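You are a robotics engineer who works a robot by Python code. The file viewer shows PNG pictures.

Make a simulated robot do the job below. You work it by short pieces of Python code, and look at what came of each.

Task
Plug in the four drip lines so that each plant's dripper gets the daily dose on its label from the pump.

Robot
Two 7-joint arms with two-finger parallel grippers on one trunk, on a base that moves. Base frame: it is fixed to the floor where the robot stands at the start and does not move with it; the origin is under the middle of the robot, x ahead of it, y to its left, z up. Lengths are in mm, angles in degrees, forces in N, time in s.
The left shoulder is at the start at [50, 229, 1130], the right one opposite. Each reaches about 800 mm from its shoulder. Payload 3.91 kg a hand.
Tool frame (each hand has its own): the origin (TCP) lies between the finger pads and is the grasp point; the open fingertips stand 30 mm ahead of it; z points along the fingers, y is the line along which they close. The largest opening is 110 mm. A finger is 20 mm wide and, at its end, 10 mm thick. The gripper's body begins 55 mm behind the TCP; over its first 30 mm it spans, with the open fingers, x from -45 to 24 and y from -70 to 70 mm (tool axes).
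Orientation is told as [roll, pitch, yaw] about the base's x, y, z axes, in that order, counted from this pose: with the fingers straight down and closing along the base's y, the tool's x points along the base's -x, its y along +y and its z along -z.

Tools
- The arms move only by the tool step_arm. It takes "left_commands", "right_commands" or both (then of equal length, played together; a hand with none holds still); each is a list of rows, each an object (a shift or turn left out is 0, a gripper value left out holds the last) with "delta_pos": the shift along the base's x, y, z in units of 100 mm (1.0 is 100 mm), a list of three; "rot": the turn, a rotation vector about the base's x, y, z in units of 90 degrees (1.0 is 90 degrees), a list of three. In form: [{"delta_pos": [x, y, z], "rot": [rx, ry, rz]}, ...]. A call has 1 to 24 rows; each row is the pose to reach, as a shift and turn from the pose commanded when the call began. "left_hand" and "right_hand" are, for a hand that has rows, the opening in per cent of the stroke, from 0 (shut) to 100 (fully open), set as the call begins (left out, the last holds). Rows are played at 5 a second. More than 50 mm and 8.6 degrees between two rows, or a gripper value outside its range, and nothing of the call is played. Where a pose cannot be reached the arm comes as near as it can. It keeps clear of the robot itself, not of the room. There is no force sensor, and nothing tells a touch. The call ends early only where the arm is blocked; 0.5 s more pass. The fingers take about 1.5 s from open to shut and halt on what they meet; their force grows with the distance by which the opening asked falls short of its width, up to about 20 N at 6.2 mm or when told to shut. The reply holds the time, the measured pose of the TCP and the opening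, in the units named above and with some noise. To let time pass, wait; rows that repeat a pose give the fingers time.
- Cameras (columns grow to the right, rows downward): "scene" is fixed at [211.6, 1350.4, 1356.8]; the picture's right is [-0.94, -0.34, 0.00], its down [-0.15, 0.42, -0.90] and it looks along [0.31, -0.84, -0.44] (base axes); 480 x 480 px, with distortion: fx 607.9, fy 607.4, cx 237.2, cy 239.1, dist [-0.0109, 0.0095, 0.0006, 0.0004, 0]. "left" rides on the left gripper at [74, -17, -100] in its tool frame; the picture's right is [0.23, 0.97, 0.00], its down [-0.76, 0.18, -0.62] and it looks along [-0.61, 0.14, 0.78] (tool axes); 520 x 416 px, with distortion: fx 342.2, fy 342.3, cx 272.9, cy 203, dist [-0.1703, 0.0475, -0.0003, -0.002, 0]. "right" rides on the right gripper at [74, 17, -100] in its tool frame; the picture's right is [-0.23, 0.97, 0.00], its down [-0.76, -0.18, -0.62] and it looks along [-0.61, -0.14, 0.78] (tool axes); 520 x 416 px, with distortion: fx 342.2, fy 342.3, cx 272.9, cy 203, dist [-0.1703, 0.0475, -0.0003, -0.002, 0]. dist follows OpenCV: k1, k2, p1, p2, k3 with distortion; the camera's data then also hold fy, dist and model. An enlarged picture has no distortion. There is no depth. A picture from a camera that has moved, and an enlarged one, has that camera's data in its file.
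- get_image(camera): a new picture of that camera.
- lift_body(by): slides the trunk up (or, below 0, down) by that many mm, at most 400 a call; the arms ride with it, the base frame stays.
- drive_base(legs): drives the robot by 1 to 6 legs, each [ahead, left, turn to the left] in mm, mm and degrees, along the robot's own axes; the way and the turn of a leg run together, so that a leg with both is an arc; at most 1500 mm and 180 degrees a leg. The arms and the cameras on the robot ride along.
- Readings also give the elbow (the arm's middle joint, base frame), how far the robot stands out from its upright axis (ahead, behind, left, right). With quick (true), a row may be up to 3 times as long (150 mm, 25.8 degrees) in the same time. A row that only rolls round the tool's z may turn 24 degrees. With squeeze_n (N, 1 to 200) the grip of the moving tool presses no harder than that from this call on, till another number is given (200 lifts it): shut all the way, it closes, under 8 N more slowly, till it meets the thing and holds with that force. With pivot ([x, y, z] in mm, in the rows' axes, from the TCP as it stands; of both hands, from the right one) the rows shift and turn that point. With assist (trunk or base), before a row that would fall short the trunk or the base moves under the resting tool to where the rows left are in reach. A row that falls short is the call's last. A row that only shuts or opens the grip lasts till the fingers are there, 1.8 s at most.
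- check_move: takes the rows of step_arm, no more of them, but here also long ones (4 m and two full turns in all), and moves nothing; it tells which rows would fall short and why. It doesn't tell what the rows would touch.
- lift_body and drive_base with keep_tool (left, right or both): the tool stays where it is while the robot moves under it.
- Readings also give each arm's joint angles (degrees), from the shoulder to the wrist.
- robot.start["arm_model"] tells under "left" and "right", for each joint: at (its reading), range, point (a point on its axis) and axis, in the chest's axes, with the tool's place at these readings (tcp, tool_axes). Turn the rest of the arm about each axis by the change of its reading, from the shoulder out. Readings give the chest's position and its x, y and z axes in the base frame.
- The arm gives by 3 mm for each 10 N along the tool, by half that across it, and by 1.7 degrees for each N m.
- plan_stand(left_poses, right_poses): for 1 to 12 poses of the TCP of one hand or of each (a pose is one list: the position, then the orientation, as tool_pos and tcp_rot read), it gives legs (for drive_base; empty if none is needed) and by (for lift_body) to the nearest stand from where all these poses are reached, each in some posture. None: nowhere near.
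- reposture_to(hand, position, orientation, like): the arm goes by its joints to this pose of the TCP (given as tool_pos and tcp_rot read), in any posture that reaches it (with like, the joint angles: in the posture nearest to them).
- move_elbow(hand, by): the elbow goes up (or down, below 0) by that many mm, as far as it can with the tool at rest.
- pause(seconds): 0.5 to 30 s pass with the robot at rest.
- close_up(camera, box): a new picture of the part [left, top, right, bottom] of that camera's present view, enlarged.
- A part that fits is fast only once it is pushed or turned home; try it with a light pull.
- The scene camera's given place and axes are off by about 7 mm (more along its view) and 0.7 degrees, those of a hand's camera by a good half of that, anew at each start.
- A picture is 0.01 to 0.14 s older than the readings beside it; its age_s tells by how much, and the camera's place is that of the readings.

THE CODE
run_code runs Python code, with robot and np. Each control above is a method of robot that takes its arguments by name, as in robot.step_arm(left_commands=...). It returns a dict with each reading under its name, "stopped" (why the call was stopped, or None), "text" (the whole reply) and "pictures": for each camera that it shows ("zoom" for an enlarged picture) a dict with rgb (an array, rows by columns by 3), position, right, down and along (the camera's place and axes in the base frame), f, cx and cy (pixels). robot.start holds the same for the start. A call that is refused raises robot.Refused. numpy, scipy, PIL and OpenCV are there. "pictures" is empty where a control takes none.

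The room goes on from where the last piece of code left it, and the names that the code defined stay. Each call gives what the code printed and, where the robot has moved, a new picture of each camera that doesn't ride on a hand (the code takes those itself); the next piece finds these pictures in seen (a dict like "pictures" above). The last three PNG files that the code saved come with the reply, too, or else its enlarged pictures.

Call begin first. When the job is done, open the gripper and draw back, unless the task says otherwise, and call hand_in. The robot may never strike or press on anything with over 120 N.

Request:
begin()

```text
The code runs in /workdir/runs/start0.
clock: 0.0
left_tool_pos: [310.9, 332.2, 1113.1]
left_tcp_rot: [0.0, 0.1, 0.2]
left_gripper_width: 110.1
left_joint angles: [0.3, 115.4, 23.1, 122.4, 123.8, -94.2, 39.0]
left_elbow: [67.7, 506.8, 1269.5]
right_tool_pos: [415.9, 15.0, 1169.6]
right_tcp_rot: [0.1, 0.1, -0.1]
right_gripper_width: 110.2
right_joint angles: [107.7, 6.7, -69.9, 78.9, -75.6, 114.3, -101.5]
right_elbow: [343.6, -245.5, 1233.0]
trunk travel left (down, up): [-350.0, 153.0]
robot x, y, heading: [-1.9, -1.8, -0.2]
stands out: [461.0, 295.0, 579.0, 313.0]
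chest position: [-0.5, 0.5, 1130.1]
chest axes: [[1.0, 0.0, 0.0], [0.0, 1.0, 0.0], [0.0, 0.0, 1.0]]
at 0 s; pictures: scene
```

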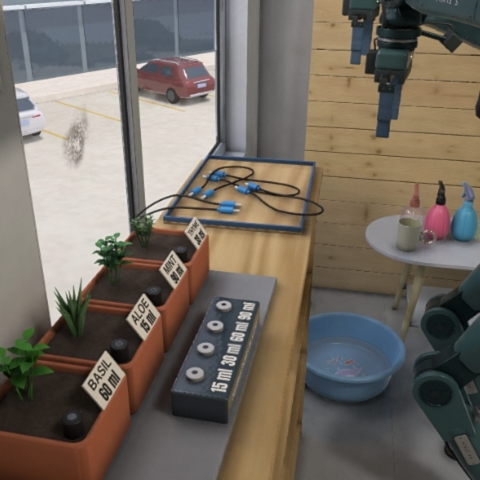

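```python
import json
from PIL import Image
def show(d,ind=0):
    for k,v in d.items():
        if isinstance(v,dict):
            print(' '*ind+k); show(v,ind+2)
        elif isinstance(v,np.ndarray) and v.size>50: print(' '*ind+k,v.shape)
        else: print(' '*ind+k,v)
show(robot.start)
r=robot.close_up(camera='scene',box=[140,140,340,260]); Image.fromarray(r['pictures']['zoom']['rgb']).save('a.png')
r=robot.close_up(camera='scene',box=[40,200,280,440]); Image.fromarray(r['pictures']['zoom']['rgb']).save('b.png')
show(r)
l=robot.get_image(camera='left')['pictures']['left']; rr=robot.get_image(camera='right')['pictures']['right']
Image.fromarray(np.hstack([l['rgb'],rr['rgb']])).save('c.png')
show(l)
```

```text
stopped None
text clock: 0.0
left_tool_pos: [310.9, 332.2, 1113.1]
left_tcp_rot: [0.0, 0.1, 0.2]
left_gripper_width: 110.1
left_joint angles: [0.3, 115.4, 23.1, 122.4, 123.8, -94.2, 39.0]
left_elbow: [67.7, 506.8, 1269.5]
right_tool_pos: [415.9, 15.0, 1169.6]
right_tcp_rot: [0.1, 0.1, -0.1]
right_gripper_width: 110.2
right_joint angles: [107.7, 6.7, -69.9, 78.9, -75.6, 114.3, -101.5]
right_elbow: [343.6, -245.5, 1233.0]
trunk travel left (down, up): [-350.0, 153.0]
robot x, y, heading: [-1.9, -1.8, -0.2]
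stands out: [461.0, 295.0, 579.0, 313.0]
chest position: [-0.5, 0.5, 1130.1]
chest axes: [[1.0, 0.0, 0.0], [0.0, 1.0, 0.0], [0.0, 0.0, 1.0]]
clock 0.0
left_tool_pos [310.9, 332.2, 1113.1]
left_tcp_rot [0.0, 0.1, 0.2]
left_gripper_width 110.1
left_joint angles [0.3, 115.4, 23.1, 122.4, 123.8, -94.2, 39.0]
left_elbow [67.7, 506.8, 1269.5]
right_tool_pos [415.9, 15.0, 1169.6]
right_tcp_rot [0.1, 0.1, -0.1]
right_gripper_width 110.2
right_joint angles [107.7, 6.7, -69.9, 78.9, -75.6, 114.3, -101.5]
right_elbow [343.6, -245.5, 1233.0]
trunk travel left (down, up) [-350.0, 153.0]
robot x, y, heading [-1.9, -1.8, -0.2]
stands out [461.0, 295.0, 579.0, 313.0]
chest position [-0.5, 0.5, 1130.1]
chest axes [[1.0, 0.0, 0.0], [0.0, 1.0, 0.0], [0.0, 0.0, 1.0]]
pictures
  scene
    position [ 211.6 1350.4 1356.8]
    right [-0.94   -0.3413  0.    ]
    down [-0.1511  0.416  -0.8967]
    along [ 0.3061 -0.8429 -0.4426]
    f 607.9
    cx 237.2
    cy 239.1
    fy 607.4
    dist [-0.0109  0.0095  0.0006  0.0004  0.    ]
    model radial
    age_s 0.065
    rgb (480, 480, 3)
  right
    position [ 342.5   33.7 1271.2]
    right [0.2277 0.9737 0.0017]
    down [ 0.7602 -0.1788  0.6246]
    along [ 0.6085 -0.1409 -0.7809]
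    f 342.2
    cx 272.9
    cy 203.0
    fy 342.3
    dist [-0.1703  0.0475 -0.0003 -0.002   0.    ]
    model radial
    age_s 0.04
    rgb (416, 520, 3)
  left
    position [ 238.7  314.9 1212.2]
    right [-2.286e-01  9.735e-01 -4.000e-04]
    down [0.7617 0.1792 0.6227]
    along [ 0.6063  0.1421 -0.7825]
    f 342.2
    cx 272.9
    cy 203.0
    fy 342.3
    dist [-0.1703  0.0475 -0.0003 -0.002   0.    ]
    model radial
    age_s 0.043
    rgb (416, 520, 3)
arm_model
  left
    at [0.31, 115.4, 23.07, 122.38, 123.76, -94.19, 38.96]
    range [[-66.0, 170.0], [-23.0, 147.0], [-147.0, 147.0], [2.0, 144.0], [-164.0, 164.0], [-115.0, 115.0], [-172.0, 172.0]]
    point [[50.0, 164.6, 0.0], [50.0, 229.0, 0.0], [49.8, 313.0, 39.9], [67.6, 505.7, 140.2], [152.0, 459.1, 158.3], [310.4, 331.4, 173.3], [310.4, 331.4, 118.3]]
    axis [[0.0, -1.0, 0.0], [1.0, 0.0, 0.0054], [0.0023, -0.9033, -0.429], [0.3963, 0.3947, -0.829], [-0.7766, 0.6257, -0.0734], [-0.6274, -0.7787, -0.0002], [-0.0004, 0.0001, 1.0]]
    slides [False, False, False, False, False, False, False]
    tcp [310.5, 331.4, -16.7]
    tool_axes [[-1.0, -0.0017, -0.0004], [-0.0017, 1.0, -0.0001], [0.0004, -0.0001, -1.0]]
  right
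    at [107.72, 6.67, -69.88, 78.91, -75.56, 114.35, -101.47]
    range [[-66.0, 170.0], [-23.0, 147.0], [-147.0, 147.0], [2.0, 144.0], [-164.0, 164.0], [-115.0, 115.0], [-172.0, 172.0]]
    point [[50.0, -164.6, 0.0], [50.0, -229.0, 0.0], [138.0, -239.8, 28.1], [343.3, -246.3, 100.9], [379.2, -166.5, 145.1], [416.2, 15.6, 229.2], [416.2, 15.6, 174.2]]
    axis [[0.0, -1.0, 0.0], [0.3044, 0.0, -0.9526], [0.9461, -0.1161, 0.3023], [-0.3239, -0.3416, 0.8823], [0.1812, 0.8929, 0.4122], [-0.98, 0.199, 0.0], [0.0, 0.0, -1.0]]
    slides [False, False, False, False, False, False, False]
    tcp [416.2, 15.6, 39.2]
    tool_axes [[-1.0, 0.0001, 0.0], [0.0001, 1.0, 0.0], [0.0, 0.0, -1.0]]
stopped None
text 1.99 times; it has an f, cx and cy of its own
1.99 times; it has an f, cx and cy of its own 
pictures
  zoom
    position [ 211.6 1350.4 1356.8]
    right [-0.94   -0.3413  0.    ]
    down [-0.1511  0.416  -0.8967]
    along [ 0.3061 -0.8429 -0.4426]
    f 1212.7
    cx 394.3
    cy 78.1
    age_s 0.065
    rgb (480, 480, 3)
position [ 238.7  314.9 1212.2]
right [-2.286e-01  9.735e-01 -4.000e-04]
down [0.7617 0.1792 0.6227]
along [ 0.6063  0.1421 -0.7825]
f 342.2
cx 272.9
cy 203.0
fy 342.3
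dist [-0.1703  0.0475 -0.0003 -0.002   0.    ]
model radial
age_s 0.043
rgb (416, 520, 3)
at 0 s; pictures: a.png, b.png, c.png
```

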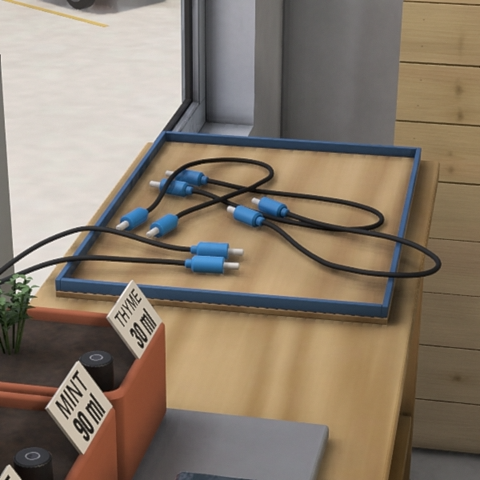

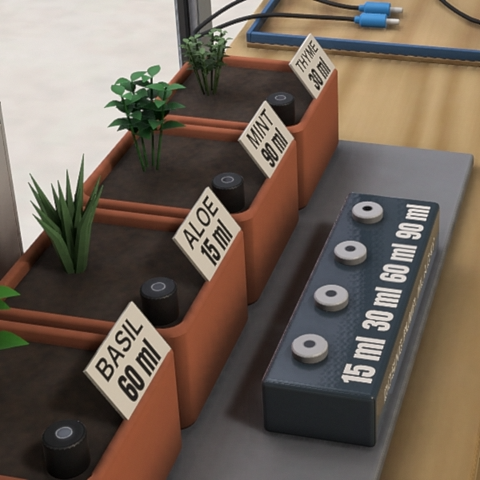

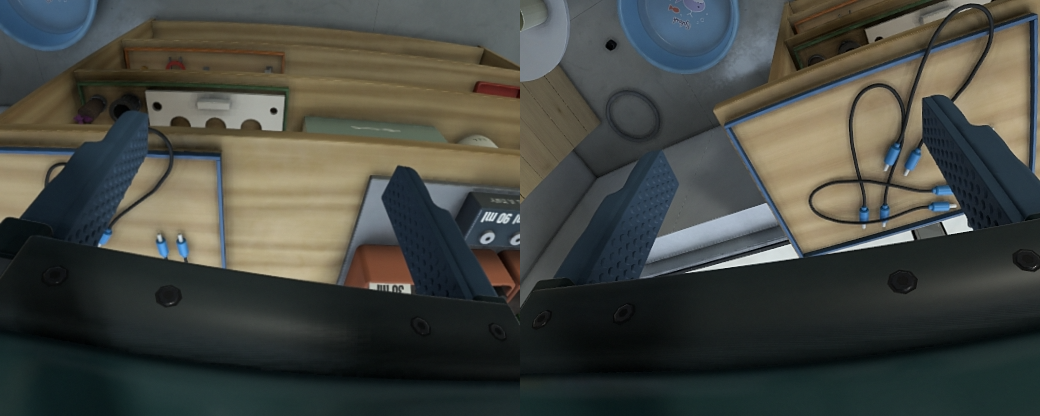

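```python
import cv2
from scipy.spatial.transform import Rotation as Rot
np.set_printoptions(precision=1,suppress=True)
def Kd(p):
    K=np.array([[p['f'],0,p['cx']],[0,p.get('fy',p['f']),p['cy']],[0,0,1.]])
    return K,np.array(p.get('dist',np.zeros(5)),float)
def camR(p):
    M=np.array([p['right'],p['down'],p['along']],float).T
    u,s,vt=np.linalg.svd(M); return u@vt
def ray(p,uv):
    K,d=Kd(p)
    n=cv2.undistortPointsIter(np.array([[uv]],float),K,d,None,None,(cv2.TERM_CRITERIA_COUNT|cv2.TERM_CRITERIA_EPS,50,1e-9))[0,0]
    v=camR(p)@np.array([n[0],n[1],1]); return np.array(p['position'],float),v/np.linalg.norm(v)
def onz(p,uv,z):
    o,v=ray(p,uv); return o+v*(z-o[2])/v[2]
def proj(p,X):
    K,d=Kd(p); X=np.atleast_2d(np.array(X,float))
    Xc=(X-np.array(p['position']))@camR(p)
    return cv2.projectPoints(Xc,np.zeros(3),np.zeros(3),K,d)[0][:,0].squeeze()
def tri(obs):
    A=np.zeros((3,3));b=np.zeros(3);rs=[]
    for p,uv in obs:
        o,v=ray(p,uv);M=np.eye(3)-np.outer(v,v);A+=M;b+=M@o;rs.append((o,M))
    X=np.linalg.solve(A,b); return X,np.array([np.linalg.norm(M@(X-o)) for o,M in rs])
S=robot.start['pictures']['scene']
print('tray corner far-near edge',tri([(S,(316,162)),(rr,(726-520,125))]))
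print('tray corner far window',tri([(S,(209,156)),(rr,(803-520,256))]))
print('tray corner left near',tri([(S,(304,228)),(rr,(1034-520,16)),(l,(221,154))]))
print('outlet 90',tri([(S,(223.5,305)),(l,(488,238))]))
for uv in [(223.5,305),(215,326),(206,348),(195,374)]: print(onz(S,uv,900))
```

```text
tray corner far-near edge (array([ 522.6, -100. ,  848.6]), array([2.9, 2.9]))
tray corner far window (array([798.6, -53. , 848. ]), array([1.4, 1.4]))
tray corner left near (array([454.8, 302.9, 855.4]), array([1.5, 1. , 1.6]))
outlet 90 (array([475.6, 678.3, 897.2]), array([0.6, 0.6]))
[474.6 681.9 900. ]
[466.7 733.6 900. ]
[459.3 782.  900. ]
[452.  833.1 900. ]
at 0 s; pictures: none, as the robot has not moved
```

```python
R0=np.diag([-1.,1,-1])
def e2R(e): return Rot.from_euler('xyz',e,degrees=True).as_matrix()@R0
def R2e(R): return Rot.from_matrix(R@R0).as_euler('xyz',degrees=True)
ST={'r':robot.start}
def upd(r):
    if 'left_tool_pos' in r: ST['r']=r
    if r.get('stopped'): print('STOPPED:',r['stopped'])
    return r
def pose(h):
    r=ST['r']; return np.array(r[h+'_tool_pos'],float),e2R(r[h+'_tcp_rot'])
def st():
    r=ST['r']
    for h in('left','right'): print(h,r[h+'_tool_pos'],r[h+'_tcp_rot'],'w',r[h+'_gripper_width'],'q',r[h+'_joint angles'],'elb',r[h+'_elbow'])
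    print('base',r['robot x, y, heading'],'chest',r['chest position'],'t',r['clock'])
def mkrows(h,wps,n):
    # wps: list of (pos,R); n: list of row counts
    p0,Ra=pose(h); rows=[]; pp,Rp=p0,Ra
    for (p,R),k in zip(wps,n):
        rv=Rot.from_matrix(R@Rp.T).as_rotvec()
        for i in range(1,k+1):
            s=i/k; pi=pp+(np.array(p)-pp)*s; Ri=Rot.from_rotvec(rv*s).as_matrix()@Rp
            rows.append((pi,Ri))
        pp,Rp=np.array(p,float),R
    return rows
def torows(p0,Ra,abs_rows):
    return [{'delta_pos':[float(x) for x in (p-p0)/100],'rot':[float(x) for x in Rot.from_matrix(R@Ra.T).as_rotvec()/(np.pi/2)]} for p,R in abs_rows]
def nsteps(h,wps,v,w):
    pp,Rp=pose(h); n=[]
    for p,R in wps:
        n.append(max(1,int(np.ceil(np.linalg.norm(np.array(p)-pp)/v)),int(np.ceil(np.degrees(Rot.from_matrix(R@Rp.T).magnitude())/w)))); pp,Rp=np.array(p,float),R
    return n
def norm_w(h,w):
    if w is None: return None
    if isinstance(w,tuple): w=[w]
    out=[];pp,Rp=pose(h)
    for p,R in w:
        p=pp if p is None else np.array(p,float)
        R=Rp if R is None else (e2R(R) if np.array(R).shape==(3,) else np.array(R))
        out.append((p,R)); pp,Rp=p,R
    return out
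def go(left=None,right=None,v=35,w=7,check=False,**kw):
    W={h:norm_w(h,x) for h,x in(('left',left),('right',right)) if x is not None}
    ns=[nsteps(h,W[h],v,w) for h in W]; n=list(np.max(np.array(ns),axis=0))
    A={h:mkrows(h,W[h],n) for h in W}; N=sum(n)
    if check:
        idx=sorted(set(np.round(np.linspace(0,N-1,min(N,24))).astype(int)))
        r=robot.check_move(**{h+'_commands':torows(*pose(h),[A[h][i] for i in idx]) for h in W}); print(r['text']); return r
    nch=int(np.ceil(N/24)); ch=int(np.ceil(N/nch))
    for i in range(0,N,ch):
        r=upd(robot.step_arm(**{h+'_commands':torows(*pose(h),A[h][i:i+ch]) for h in W},**kw))
        if r.get('stopped'): break
    for h in W:
        p,R=pose(h); e=np.linalg.norm(p-W[h][-1][0]); a=np.degrees(Rot.from_matrix(R@W[h][-1][1].T).magnitude())
        if e>2.5 or a>1.5: print('OFF',h,p-W[h][-1][0],round(a,1))
    return r
def grip(h,pct,n=1,**kw):
    return upd(robot.step_arm(**{h+'_commands':[{'delta_pos':[0,0,0]}]*n,h+'_hand':pct},**kw))
def img(c):
    r=robot.get_image(camera=c); return r['pictures'][c]
def zoom(c,box):
    return robot.close_up(camera=c,box=[int(b) for b in box])['pictures']['zoom']
def save(p,name,s=1,flip=False):
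    a=p['rgb'] if isinstance(p,dict) else p
    if flip: a=a[::-1,::-1]
    if s!=1: a=cv2.resize(np.ascontiguousarray(a),None,fx=s,fy=s,interpolation=cv2.INTER_CUBIC)
    Image.fromarray(a).save(name)
go(left=([430,650,1150],[0,15,10]),right=([560,130,1130],[0,15,10]),check=True)
```

```text
left hand would fall short: row 10 (row 10: joint 6 at its end (1 is at the shoulder); short by 29.0 mm and 2.0 degrees; the last pose is in reach with the trunk moved by 150.0 mm; with assist the robot looks for a place from which the rows are in reach)
right hand would fall short: row 7, 8, 9, 10 (row 7: joint 2, 6 at its end (1 is at the shoulder); short by 21.0 mm and 2.0 degrees; no clear posture reaches the last pose from here; it does with the base 200.0 mm ahead and 0.0 to the left; with assist the robot looks for a place from which the rows are in reach)
at 0 s; pictures: scene
```

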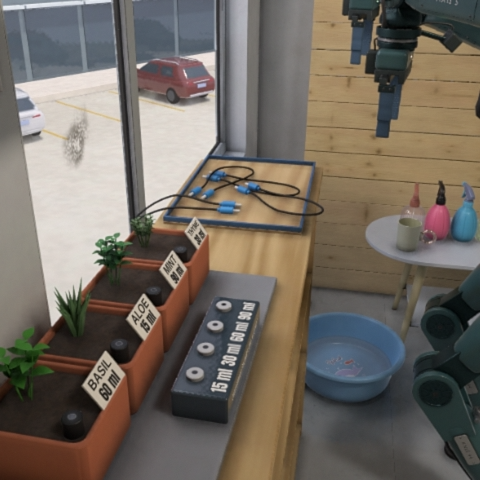

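```python
upd(robot.lift_body(by=140)); st()
r=go(left=([400,620,1130],[0,10,10]),right=([520,100,1100],[0,5,10]),check=True)
```

```text
left [310.7, 331.9, 1253.7] [0.0, 0.1, 0.2] w 110.1 q [0.4, 115.7, 23.0, 122.1, 124.1, -94.2, 38.8] elb [66.8, 505.1, 1408.2]
right [417.0, 15.9, 1309.4] [0.1, 0.1, -0.1] w 110.2 q [107.9, 6.6, -69.9, 78.7, -75.5, 114.4, -101.6] elb [345.4, -244.4, 1370.7]
base [-1.9, -1.8, -0.2] chest [-1.0, -1.3, 1268.2] t 2.3
every row is in reach
at 2 s; pictures: scene
```

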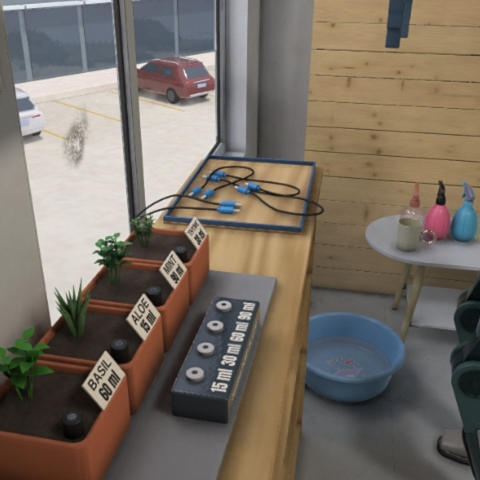

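```python
go(left=([400,620,1130],[0,10,10]),right=([520,100,1100],[0,5,10])); st()
L1=img('left');R1=img('right'); save(L1,'a.png',2); save(R1,'b.png',2)
```

```text
OFF right [-1.7 -1.5 -1.6] 0.3
left [400.0, 619.9, 1128.2] [-0.4, 9.9, 9.8] w 110.1 q [-43.2, 116.2, 19.8, 57.7, 118.9, -89.1, -11.1] elb [160.9, 505.6, 1361.0]
right [518.3, 98.5, 1098.4] [-0.2, 5.1, 10.1] w 110.2 q [93.1, -14.7, -92.5, 39.8, -82.0, 93.9, -135.5] elb [343.7, -129.8, 1286.8]
base [-1.9, -1.8, -0.2] chest [0.6, 0.5, 1269.6] t 4.8
at 5 s; pictures: scene, a.png, b.png
```

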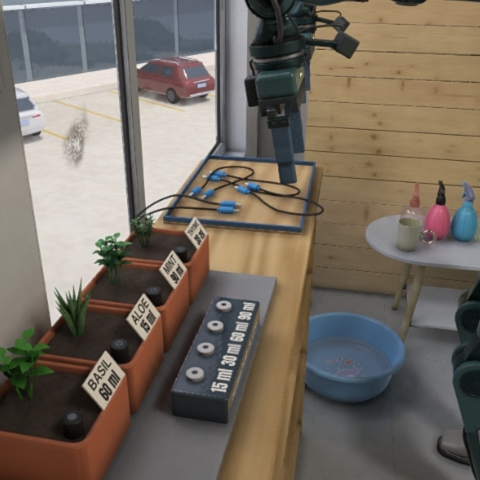

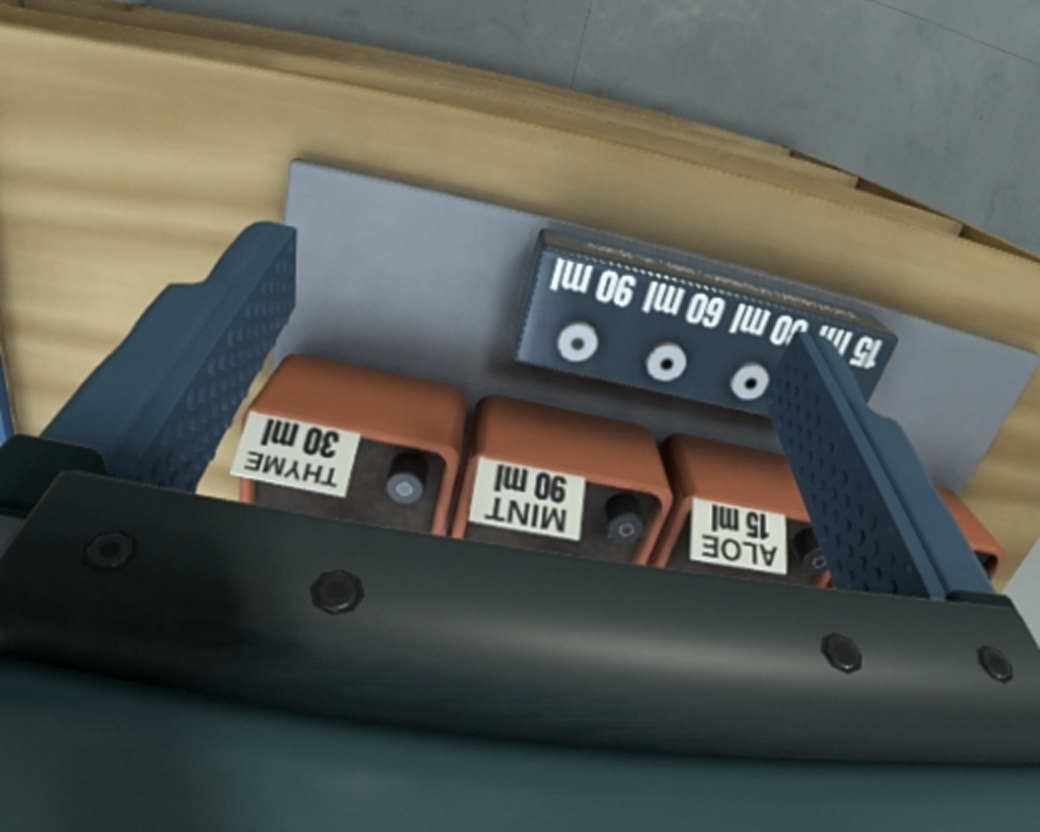

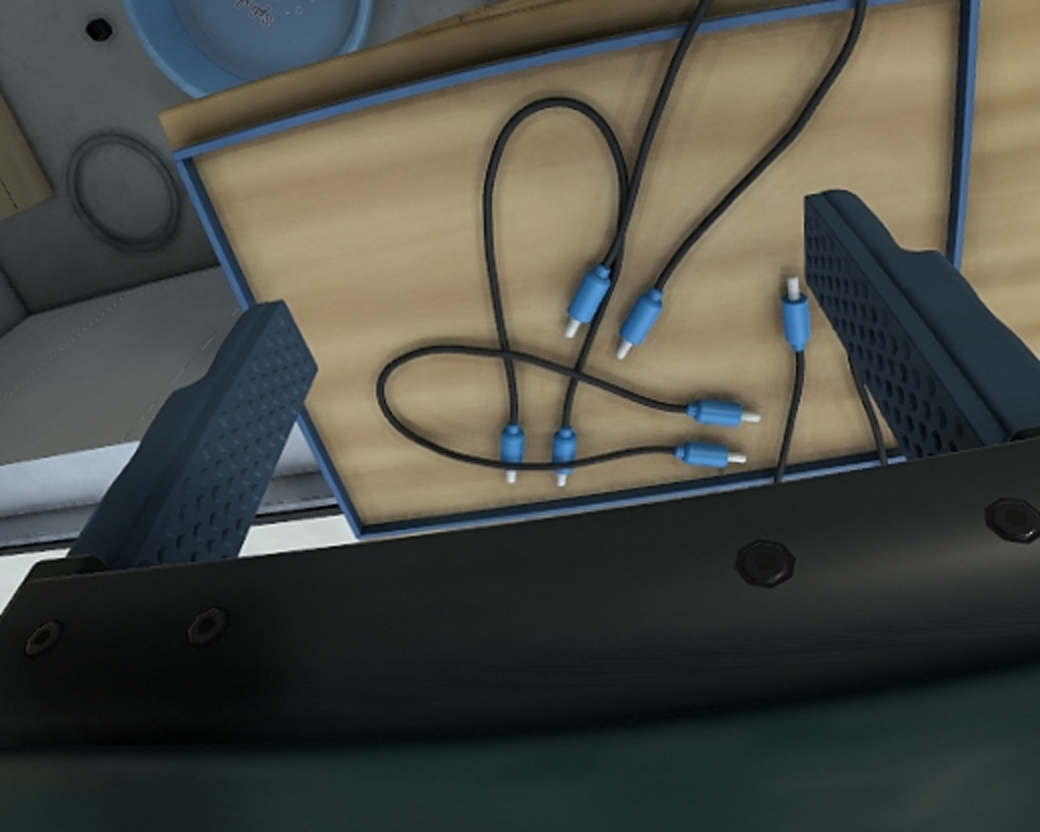

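```python
ZL1=zoom('left',[250,100,460,230])
go(left=([280,690,1020],[0,-15,10]),right=([520,250,1100],[0,-8,10])); st()
L2=img('left');R2=img('right'); save(L2,'a.png',2,True); save(R2,'b.png',2)
def ortho(p,z,x0,x1,y0,y1,s=2):
    # picture up = +x, picture left = +y
    xs=np.arange(x1,x0,-1/s); ys=np.arange(y1,y0,-1/s)
    X,Y=np.meshgrid(xs,ys,indexing='ij'); P=np.stack([X.ravel(),Y.ravel(),np.full(X.size,z)],1)
    Xc=(P-np.array(p['position']))@camR(p); K,d=Kd(p)
    a=Xc[:,0]/Xc[:,2]; b=Xc[:,1]/Xc[:,2]; r2=a*a+b*b; k=1+d[0]*r2+d[1]*r2*r2
    u=(a*k+2*d[2]*a*b+d[3]*(r2+2*a*a))*K[0,0]+K[0,2]; v=(b*k+d[2]*(r2+2*b*b)+2*d[3]*a*b)*K[1,1]+K[1,2]
    u[Xc[:,2]<1]=-10
    im=cv2.remap(p['rgb'],u.reshape(X.shape).astype('f4'),v.reshape(X.shape).astype('f4'),cv2.INTER_CUBIC)
    g=50 if s<4 else 10
    for x in range(int(np.ceil(x0/g)*g),int(x1),g):
        r_=int((x1-x)*s); cv2.line(im,(0,r_),(12,r_),(255,255,0)); cv2.putText(im,str(x),(14,r_+4),0,0.4,(255,255,0))
        for y in range(int(np.ceil(y0/g)*g),int(y1),g): cv2.circle(im,(int((y1-y)*s),r_),1,(255,0,0),-1)
    for y in range(int(np.ceil(y0/g)*g),int(y1),g):
        c=int((y1-y)*s); cv2.line(im,(c,0),(c,12),(255,255,0)); cv2.putText(im,str(y),(c-12,24),0,0.4,(255,255,0))
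    return im
save(ortho(R2,845,380,900,-120,450),'c.png')
```

```text
OFF left [ 81.5 -47.6  73.1] 16.6
OFF right [  -1.6 -110.2    0.7] 9.1
left [361.5, 642.4, 1093.1] [0.0, 1.6, 9.9] w 110.1 q [-20.7, 99.3, 10.8, 70.5, 101.4, -85.0, -7.8] elb [86.9, 535.0, 1313.7]
right [518.4, 139.8, 1100.7] [0.0, 1.1, 10.1] w 110.2 q [93.5, -23.4, -93.1, 29.8, -83.7, 91.3, -136.9] elb [328.7, -89.7, 1287.1]
base [-1.9, -1.8, -0.2] chest [0.4, 0.4, 1269.6] t 5.8
at 6 s; pictures: scene, a.png, b.png, c.png
```

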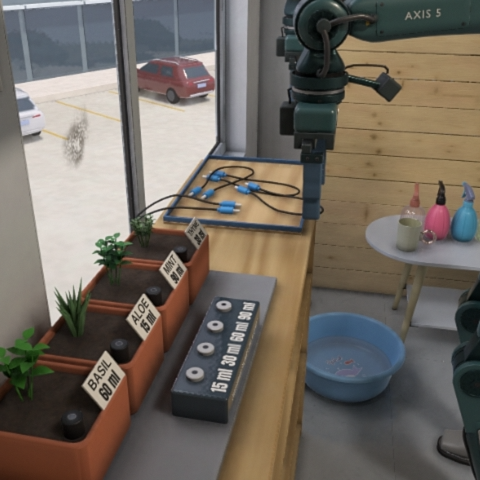

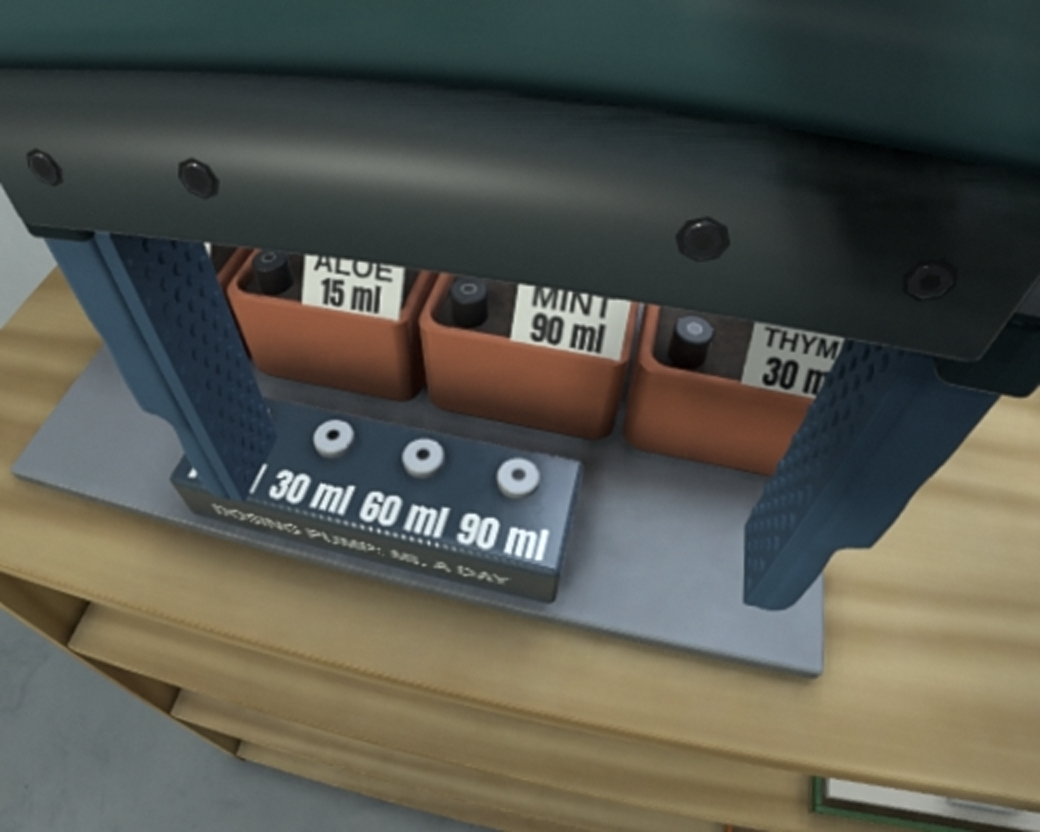

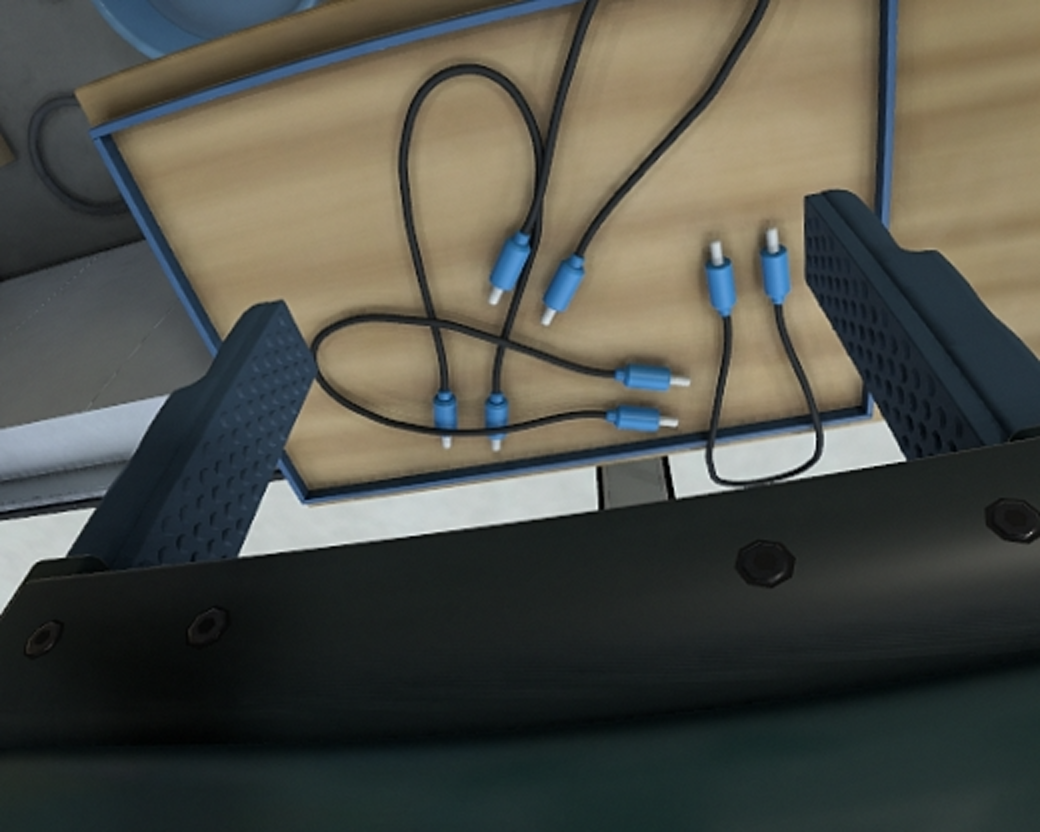

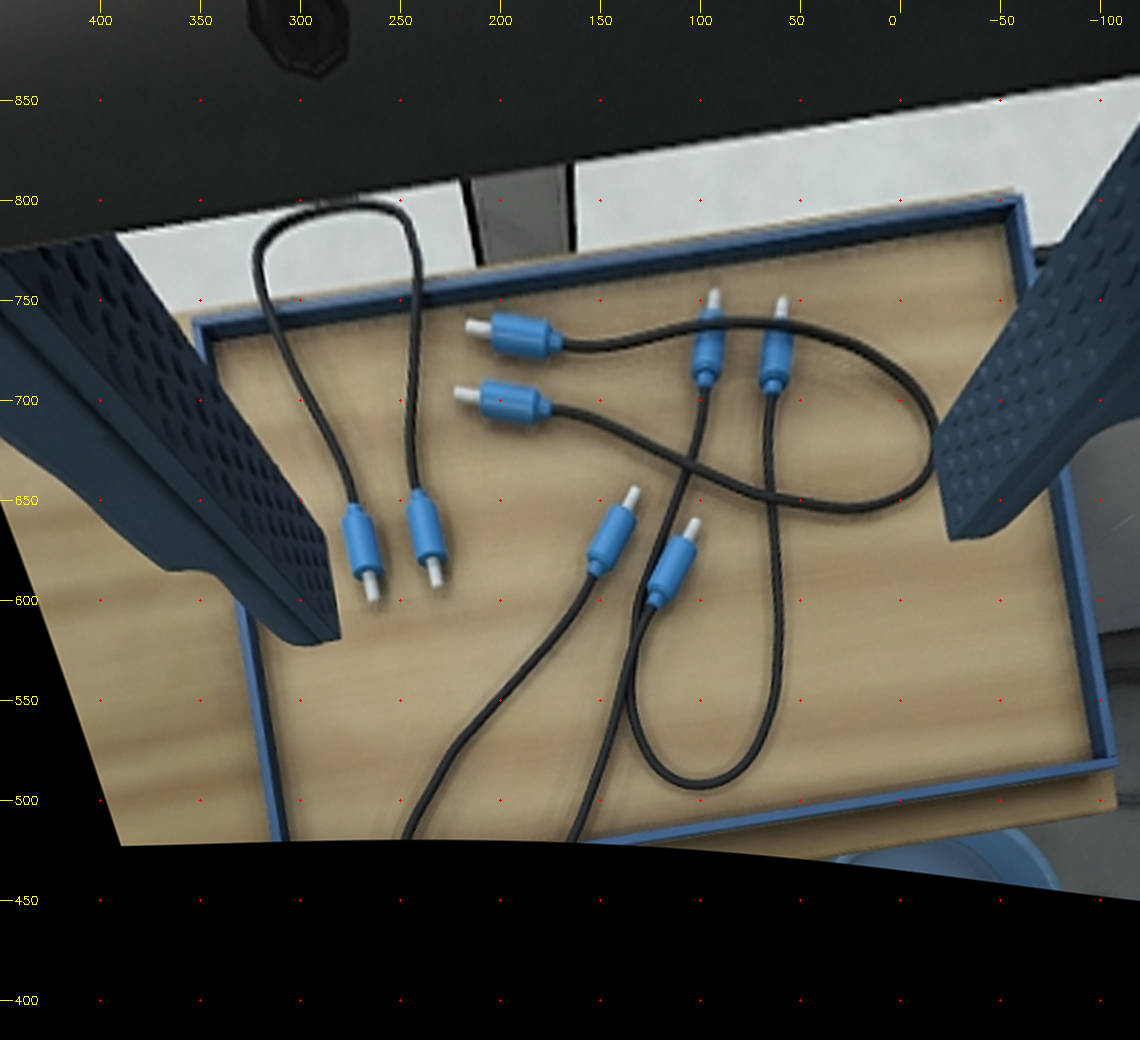

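```python
AM=robot.start['arm_model']
def rodr(a,t):
    K=np.array([[0,-a[2],a[1]],[a[2],0,-a[0]],[-a[1],a[0],0]]); return np.eye(3)+np.sin(t)*K+(1-np.cos(t))*K@K
MM={h:dict(at=np.array(AM[h]['at']),rg=np.array(AM[h]['range']),pt=np.array(AM[h]['point']),ax=np.array([np.array(a)/np.linalg.norm(a) for a in AM[h]['axis']]),tcp=np.array(AM[h]['tcp']),T=np.array(AM[h]['tool_axes']).T) for h in('left','right')}
def fk(h,q,full=False):
    m=MM[h]; R=np.eye(3); t=np.zeros(3); P=[];A=[]
    for i in range(7):
        P.append(R@m['pt'][i]+t); A.append(R@m['ax'][i])
        Ri=rodr(m['ax'][i],np.radians(q[i]-m['at'][i])); t=t+R@(m['pt'][i]-Ri@m['pt'][i]); R=R@Ri
    p=R@m['tcp']+t; T=R@m['T']
    return (p,T,np.array(P),np.array(A)) if full else (p,T)
def chest():
    r=ST['r']; return np.array(r['chest position']),np.array(r['chest axes']).T
def ik(h,p,R,q0,C=None,it=80,marg=4):
    c,Rc=C or chest(); p=Rc.T@(np.array(p)-c); R=Rc.T@R; rg=MM[h]['rg']; lo=rg[:,0]+marg; hi=rg[:,1]-marg; q=np.clip(np.array(q0,float),lo,hi)
    for k in range(it):
        pp,T,P,A=fk(h,q,True); e=np.r_[(p-pp)/300,cv2.Rodrigues(R@T.T)[0].ravel()]
        if np.linalg.norm(e)<1.5e-3: return q,True
        J=np.vstack([np.cross(A,pp-P).T/300,A.T]); fr=np.ones(7,bool)
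        for _ in range(3):
            Jf=J*fr; dq=Jf.T@np.linalg.solve(Jf@Jf.T+1e-3*np.eye(6),e); bad=((q<=lo)&(dq<0))|((q>=hi)&(dq>0))
            if not (bad&fr).any(): break
            fr&=~bad
        dq=np.degrees(dq); dq*=min(1,20/max(1e-9,np.abs(dq).max())); q=np.clip(q+dq,lo,hi)
    return q,False
def margin(h,q):
    rg=MM[h]['rg']; return np.min(np.minimum(q-rg[:,0],rg[:,1]-q))
def iks(h,p,R,C=None,n=25,seed=0):
    rs=np.random.RandomState(seed); rg=MM[h]['rg']; out=[]
    for i in range(n):
        q,ok=ik(h,p,R,rg[:,0]+(0.15+0.7*rs.rand(7))*(rg[:,1]-rg[:,0]),C,it=50)
        if ok: out.append(q)
    return sorted(out,key=lambda q:-margin(h,q))
c,Rc=chest()
for h in('left','right'):
    p,T=fk(h,ST['r'][h+'_joint angles']); print(Rc@p+c,R2e(Rc@T),ST['r'][h+'_tool_pos'])
Z1=zoom('right',[230,100,410,230]); save(Z1,'a.png',2)
Z2=zoom('left',[160,235,320,300]); save(Z2,'b.png',2,True)
Z3=zoom('scene',[255,0,415,160]); save(Z3,'c.png',2)
print(Z1['rgb'].shape,Z2['rgb'].shape)
```

```text
[ 361.4  643.  1092.9] [0.  1.5 9.8] [361.5, 642.4, 1093.1]
[ 518.8  140.5 1100.4] [ 0.1  1.1 10. ] [518.4, 139.8, 1100.7]
(417, 520, 3) (417, 520, 3)
at 6 s; pictures: a.png, b.png, c.png
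```

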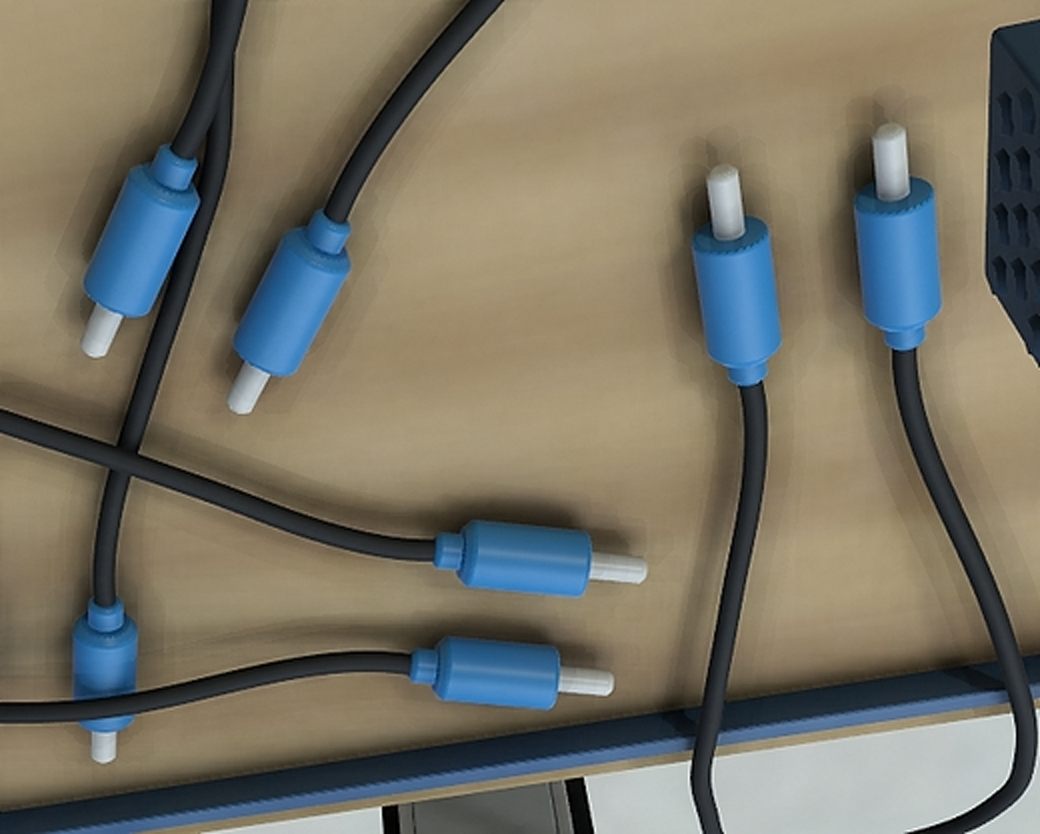

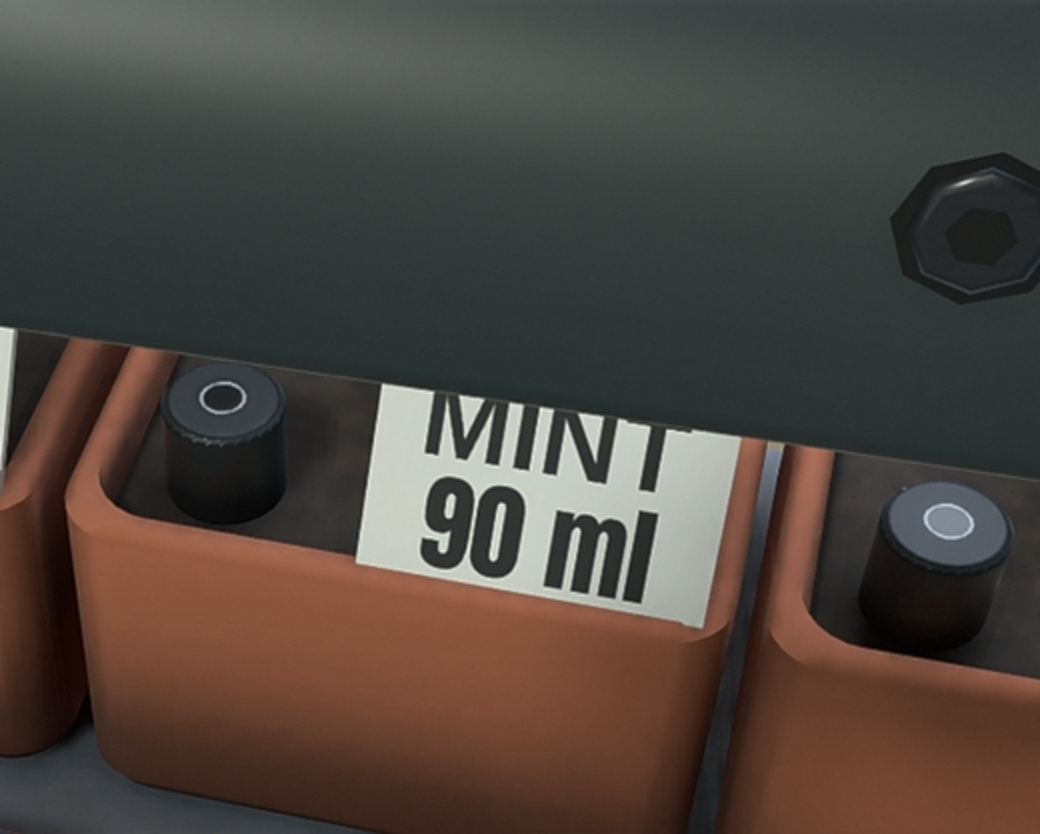

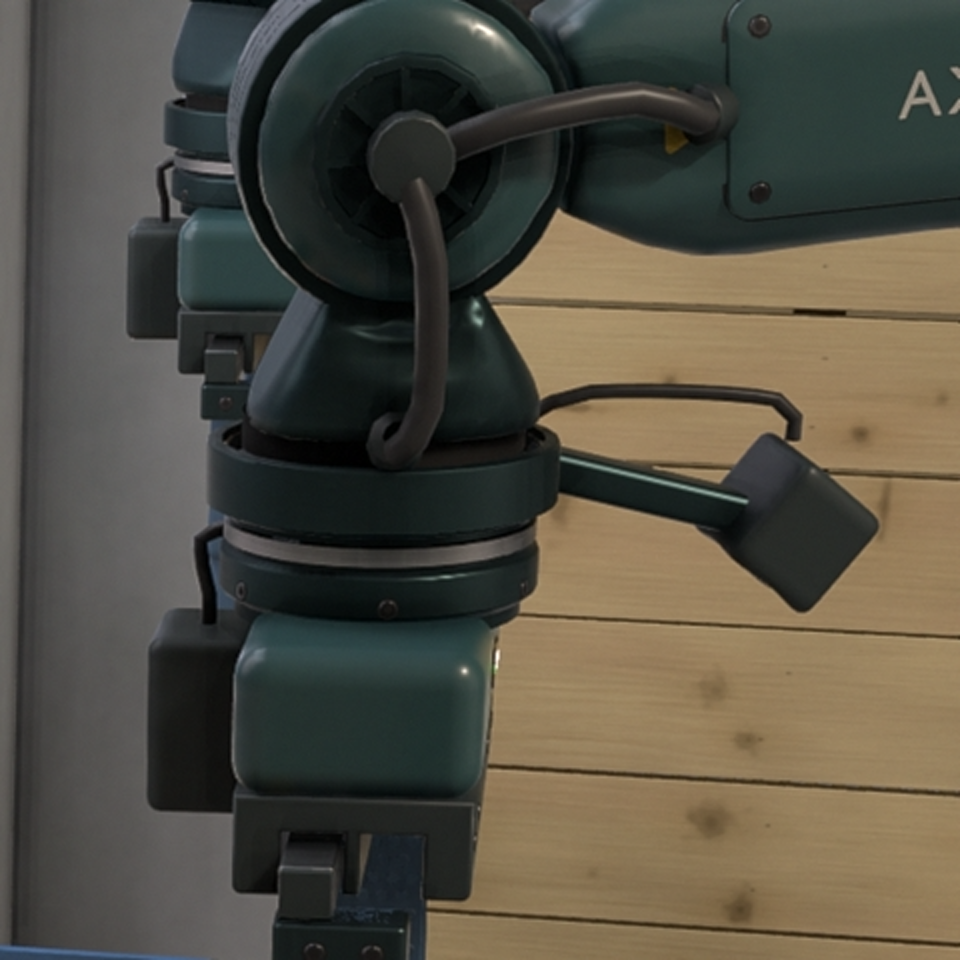

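```python
def sgo(**k):
    kk={a:b for a,b in k.items() if a in('left','right','v','w')}
    W={h:norm_w(h,kk[h]) for h in('left','right') if kk.get(h) is not None}
    ns=[nsteps(h,W[h],k.get('v',35),k.get('w',7)) for h in W]; n=list(np.max(np.array(ns),axis=0)); N=sum(n)
    A={h:mkrows(h,W[h],n) for h in W}; idx=sorted(set(np.round(np.linspace(0,N-1,min(N,24))).astype(int)))
    r=robot.check_move(**{h+'_commands':torows(*pose(h),[A[h][i] for i in idx]) for h in W})
    if 'every row is in reach' not in r['text']:
        print('NOT MOVED:',r['text']); return False
    r=go(**k); return not r.get('stopped')
sgo(left=([150,520,1150],[0,-5,90])); st(); print(ST['r']['stands out'])
a=img('left'); save(a,'a.png',2,True)
sgo(left=([150,520,1150],[0,-30,90]))
a=img('left'); save(a,'b.png',2,True)
```

```text
left [149.5, 520.3, 1150.8] [0.1, -5.1, 90.3] w 110.1 q [41.9, 147.0, -63.2, 128.8, 114.5, -62.9, 77.1] elb [-109.9, 412.5, 1466.2]
right [518.3, 139.6, 1100.6] [0.0, 1.2, 10.1] w 110.2 q [92.5, -23.4, -90.1, 29.8, -87.1, 92.3, -136.9] elb [323.4, -85.4, 1280.1]
base [-1.9, -1.8, -0.2] chest [0.5, 0.2, 1269.6] t 9.2
[571.0, 295.0, 560.0, 296.0]
at 10 s; pictures: scene, a.png, b.png
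```

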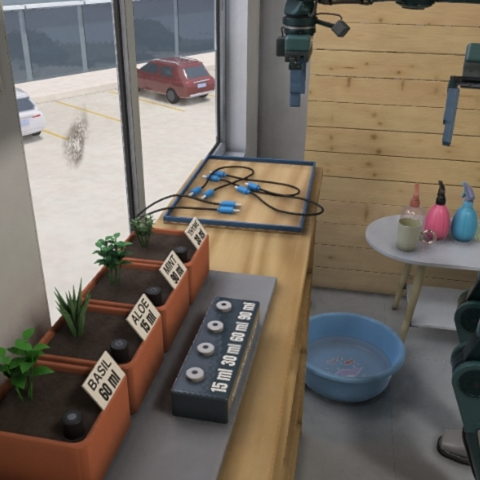

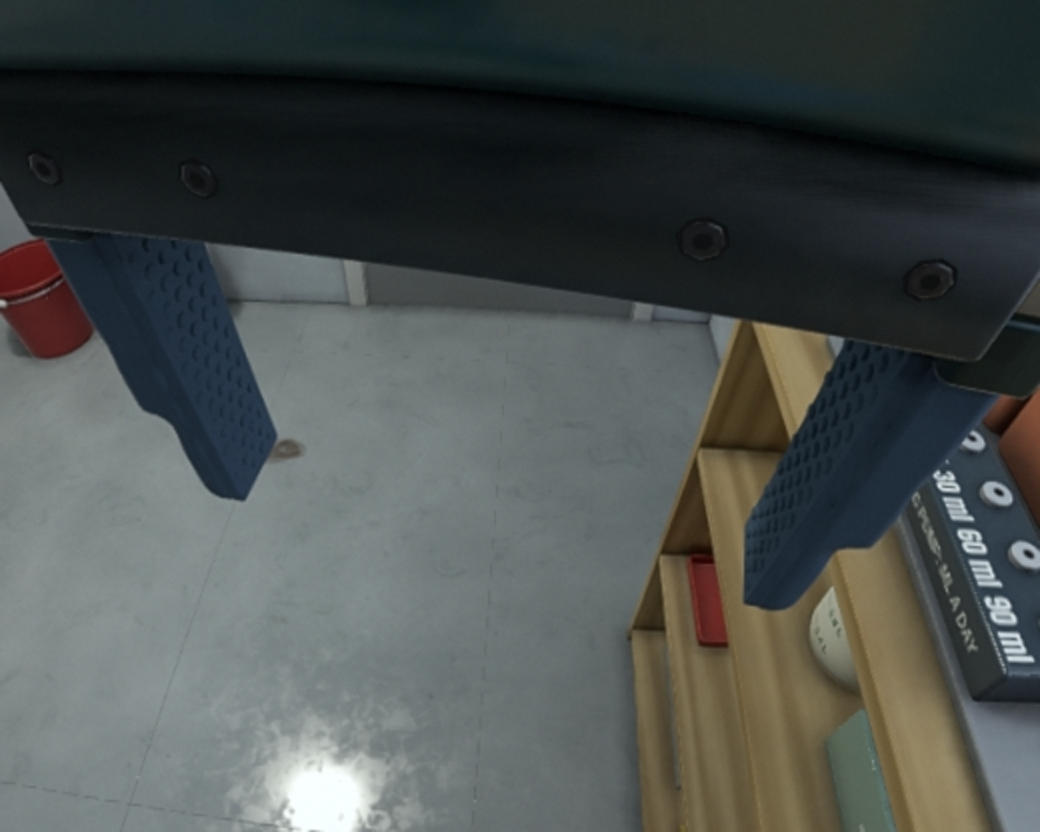

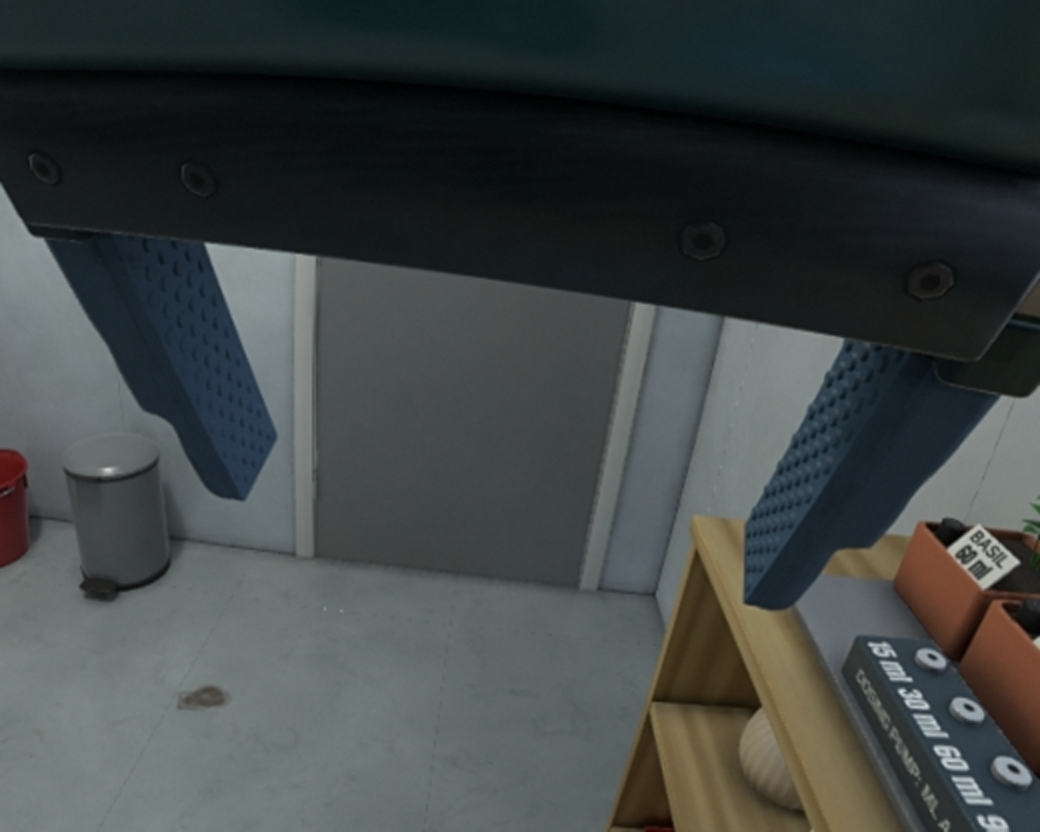

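```python
def Rz(d): return Rot.from_euler('z',d,degrees=True).as_matrix()
FL=Rz(180)
for zc in(1270,1180):
  C=(np.array([0,0,zc]),np.eye(3))
  print('chest',zc)
  for name,h,p,R in[('insL','left',[540,50,935],e2R([0,-45,-15])),('insR','right',[540,-50,935],e2R([0,-45,15])),
                  ('pickL','left',[620,50,865],e2R([0,-45,-15])@FL),('pickR','right',[620,-50,865],e2R([0,-45,15])@FL)]:
    s=iks(h,p,R,C,n=20); print(name,len(s))
    for q in s[:4]: print('   ',q,'elb',fk(h,q,True)[2][3])
```

```text
chest 1270
insL 14
    [ 30.7  17.4 -49.6  96.4   7.9 -66.4  38.5] elb [ 214.3  307.4 -251.8]
    [ 28.   15.1 -45.7  96.4   6.3 -66.9  34.6] elb [ 204.6  295.8 -261.1]
    [ 15.3  -3.6 -23.1  96.3  -4.2 -67.3   9.4] elb [ 149.2  201.9 -293.2]
    [  95.3   13.6 -136.6   96.3   24.6  -44.5  115.1] elb [354.7 288.4  13.7]
insR 14
    [ 30.6  17.4 -49.6  96.3   7.9 -66.4  38.5] elb [ 214.2 -307.2 -251.8]
    [ 27.9  15.  -45.6  96.3   6.3 -66.9  34.6] elb [ 204.4 -295.3 -261.3]
    [ 15.4  -3.4 -23.4  96.3  -4.1 -67.3   9.7] elb [ 149.7 -202.8 -293.1]
    [  95.3   13.6 -136.7   96.3   24.6  -44.5  115.2] elb [ 354.6 -288.3   13.7]
pickL 12
    [  57.7   16.2  -88.7   64.8   22.1  -40.2 -116.6] elb [ 306.7  296.5 -161.6]
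    [  65.9   15.4 -103.7   64.8   25.3  -36.9 -104.6] elb [ 325.7  292.5 -128.5]
    [  44.4   13.   -63.7   64.8   15.1  -44.6 -135.9] elb [ 270.5  281.6 -212.5]
    [  38.9    9.7  -52.3   64.8   11.3  -46.1 -144.9] elb [ 253.   265.5 -232.3]
pickR 12
    [  57.7   16.2  -88.7   64.8   22.1  -40.1 -116.6] elb [ 306.5 -296.4 -161.7]
    [  65.9   15.4 -103.7   64.8   25.3  -36.8 -104.6] elb [ 325.6 -292.4 -128.6]
    [  44.4   13.   -63.7   64.8   15.1  -44.6 -135.9] elb [ 270.4 -281.5 -212.5]
    [  38.9    9.7  -52.3   64.8   11.3  -46.1 -144.9] elb [ 253.  -265.4 -232.3]
chest 1180
insL 14
    [ 40.9  19.7 -50.6 104.9  16.4 -79.2  40.8] elb [ 254.1  319.1 -216.2]
    [ 37.3  16.7 -45.9 104.9  13.8 -80.5  36.2] elb [ 243.6  304.3 -231. ]
    [  98.8   23.8 -121.4  105.  -142.6   51.9  -85.1] elb [338.7 338.7  34. ]
    [  92.6   26.7 -113.8  104.9 -143.6   55.8  -91.5] elb [335.2 352.1   5. ]
insR 14
    [ 41.   19.8 -50.7 104.9  16.5 -79.2  40.9] elb [ 254.3 -319.2 -215.9]
    [ 37.3  16.7 -45.8 104.9  13.8 -80.5  36.2] elb [ 243.6 -304.1 -231. ]
    [  98.8   23.8 -121.5  104.9 -142.6   51.9  -85.1] elb [ 338.7 -338.5   33.9]
    [  92.6   26.7 -113.8  104.9 -143.6   55.8  -91.5] elb [ 335.2 -352.     4.9]
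pickL 12
    [  70.4   21.7  -94.1   78.7   32.3  -48.5 -114.5] elb [ 327.9  324.9 -100.4]
    [  70.7   21.6  -94.6   78.7   32.4  -48.3 -114.1] elb [328.4 324.8 -99.1]
    [  49.3   17.2  -61.1   78.7   21.   -58.1 -137.9] elb [ 284.8  304.2 -189. ]
    [  42.2   12.4  -48.7   78.7   15.5  -60.8 -147.5] elb [ 265.4  280.9 -217.8]
pickR 12
    [  70.4   21.7  -94.1   78.7   32.3  -48.5 -114.5] elb [ 327.8 -324.8 -100.6]
    [  70.7   21.6  -94.6   78.7   32.4  -48.3 -114.1] elb [ 328.4 -324.7  -99.3]
    [  49.3   17.2  -61.1   78.7   21.   -58.  -137.9] elb [ 284.8 -304.1 -189.1]
    [  42.2   12.4  -48.7   78.7   15.5  -60.8 -147.5] elb [ 265.3 -280.7 -217.9]
at 10 s; pictures: none, as the robot has not moved
```

```python
QN=[30,20,-45,100,8,-65,35]
def repo(h,p,R,like=QN):
    R=e2R(R) if np.array(R).shape==(3,) else R
    q,ok=ik(h,p,R,like); print('repo',h,q,ok)
    try: r=upd(robot.reposture_to(hand=h,position=[float(x) for x in p],orientation=[float(x) for x in R2e(R)],like=[float(x) for x in q])); return True
    except robot.Refused as e: print('refused',e); return False
repo('left',[400,260,1100],[0,-45,0])
repo('right',[400,-260,1100],[0,-45,0]); st(); print(ST['r']['stands out'])
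```

```text
repo left [ 19.   54.5 -17.8 140.   35.7 -90.   47.6] False
refused it found no way there; nothing moved
repo right [ 19.5  55.6 -18.7 140.   36.1 -89.4  48.4] False
refused it found no way there; nothing moved
left [150.1, 521.0, 1150.5] [-0.1, -29.1, 90.1] w 110.1 q [47.3, 145.6, -61.5, 143.9, 80.8, -68.0, 105.2] elb [-124.8, 419.8, 1441.1]
right [518.4, 139.5, 1100.8] [0.0, 1.1, 10.1] w 110.2 q [92.7, -23.4, -90.1, 29.7, -87.0, 92.4, -136.9] elb [323.4, -85.4, 1280.1]
base [-1.9, -1.8, -0.2] chest [-0.7, 0.1, 1269.2] t 10.4
[571.0, 295.0, 544.0, 296.0]
at 10 s; pictures: scene
```

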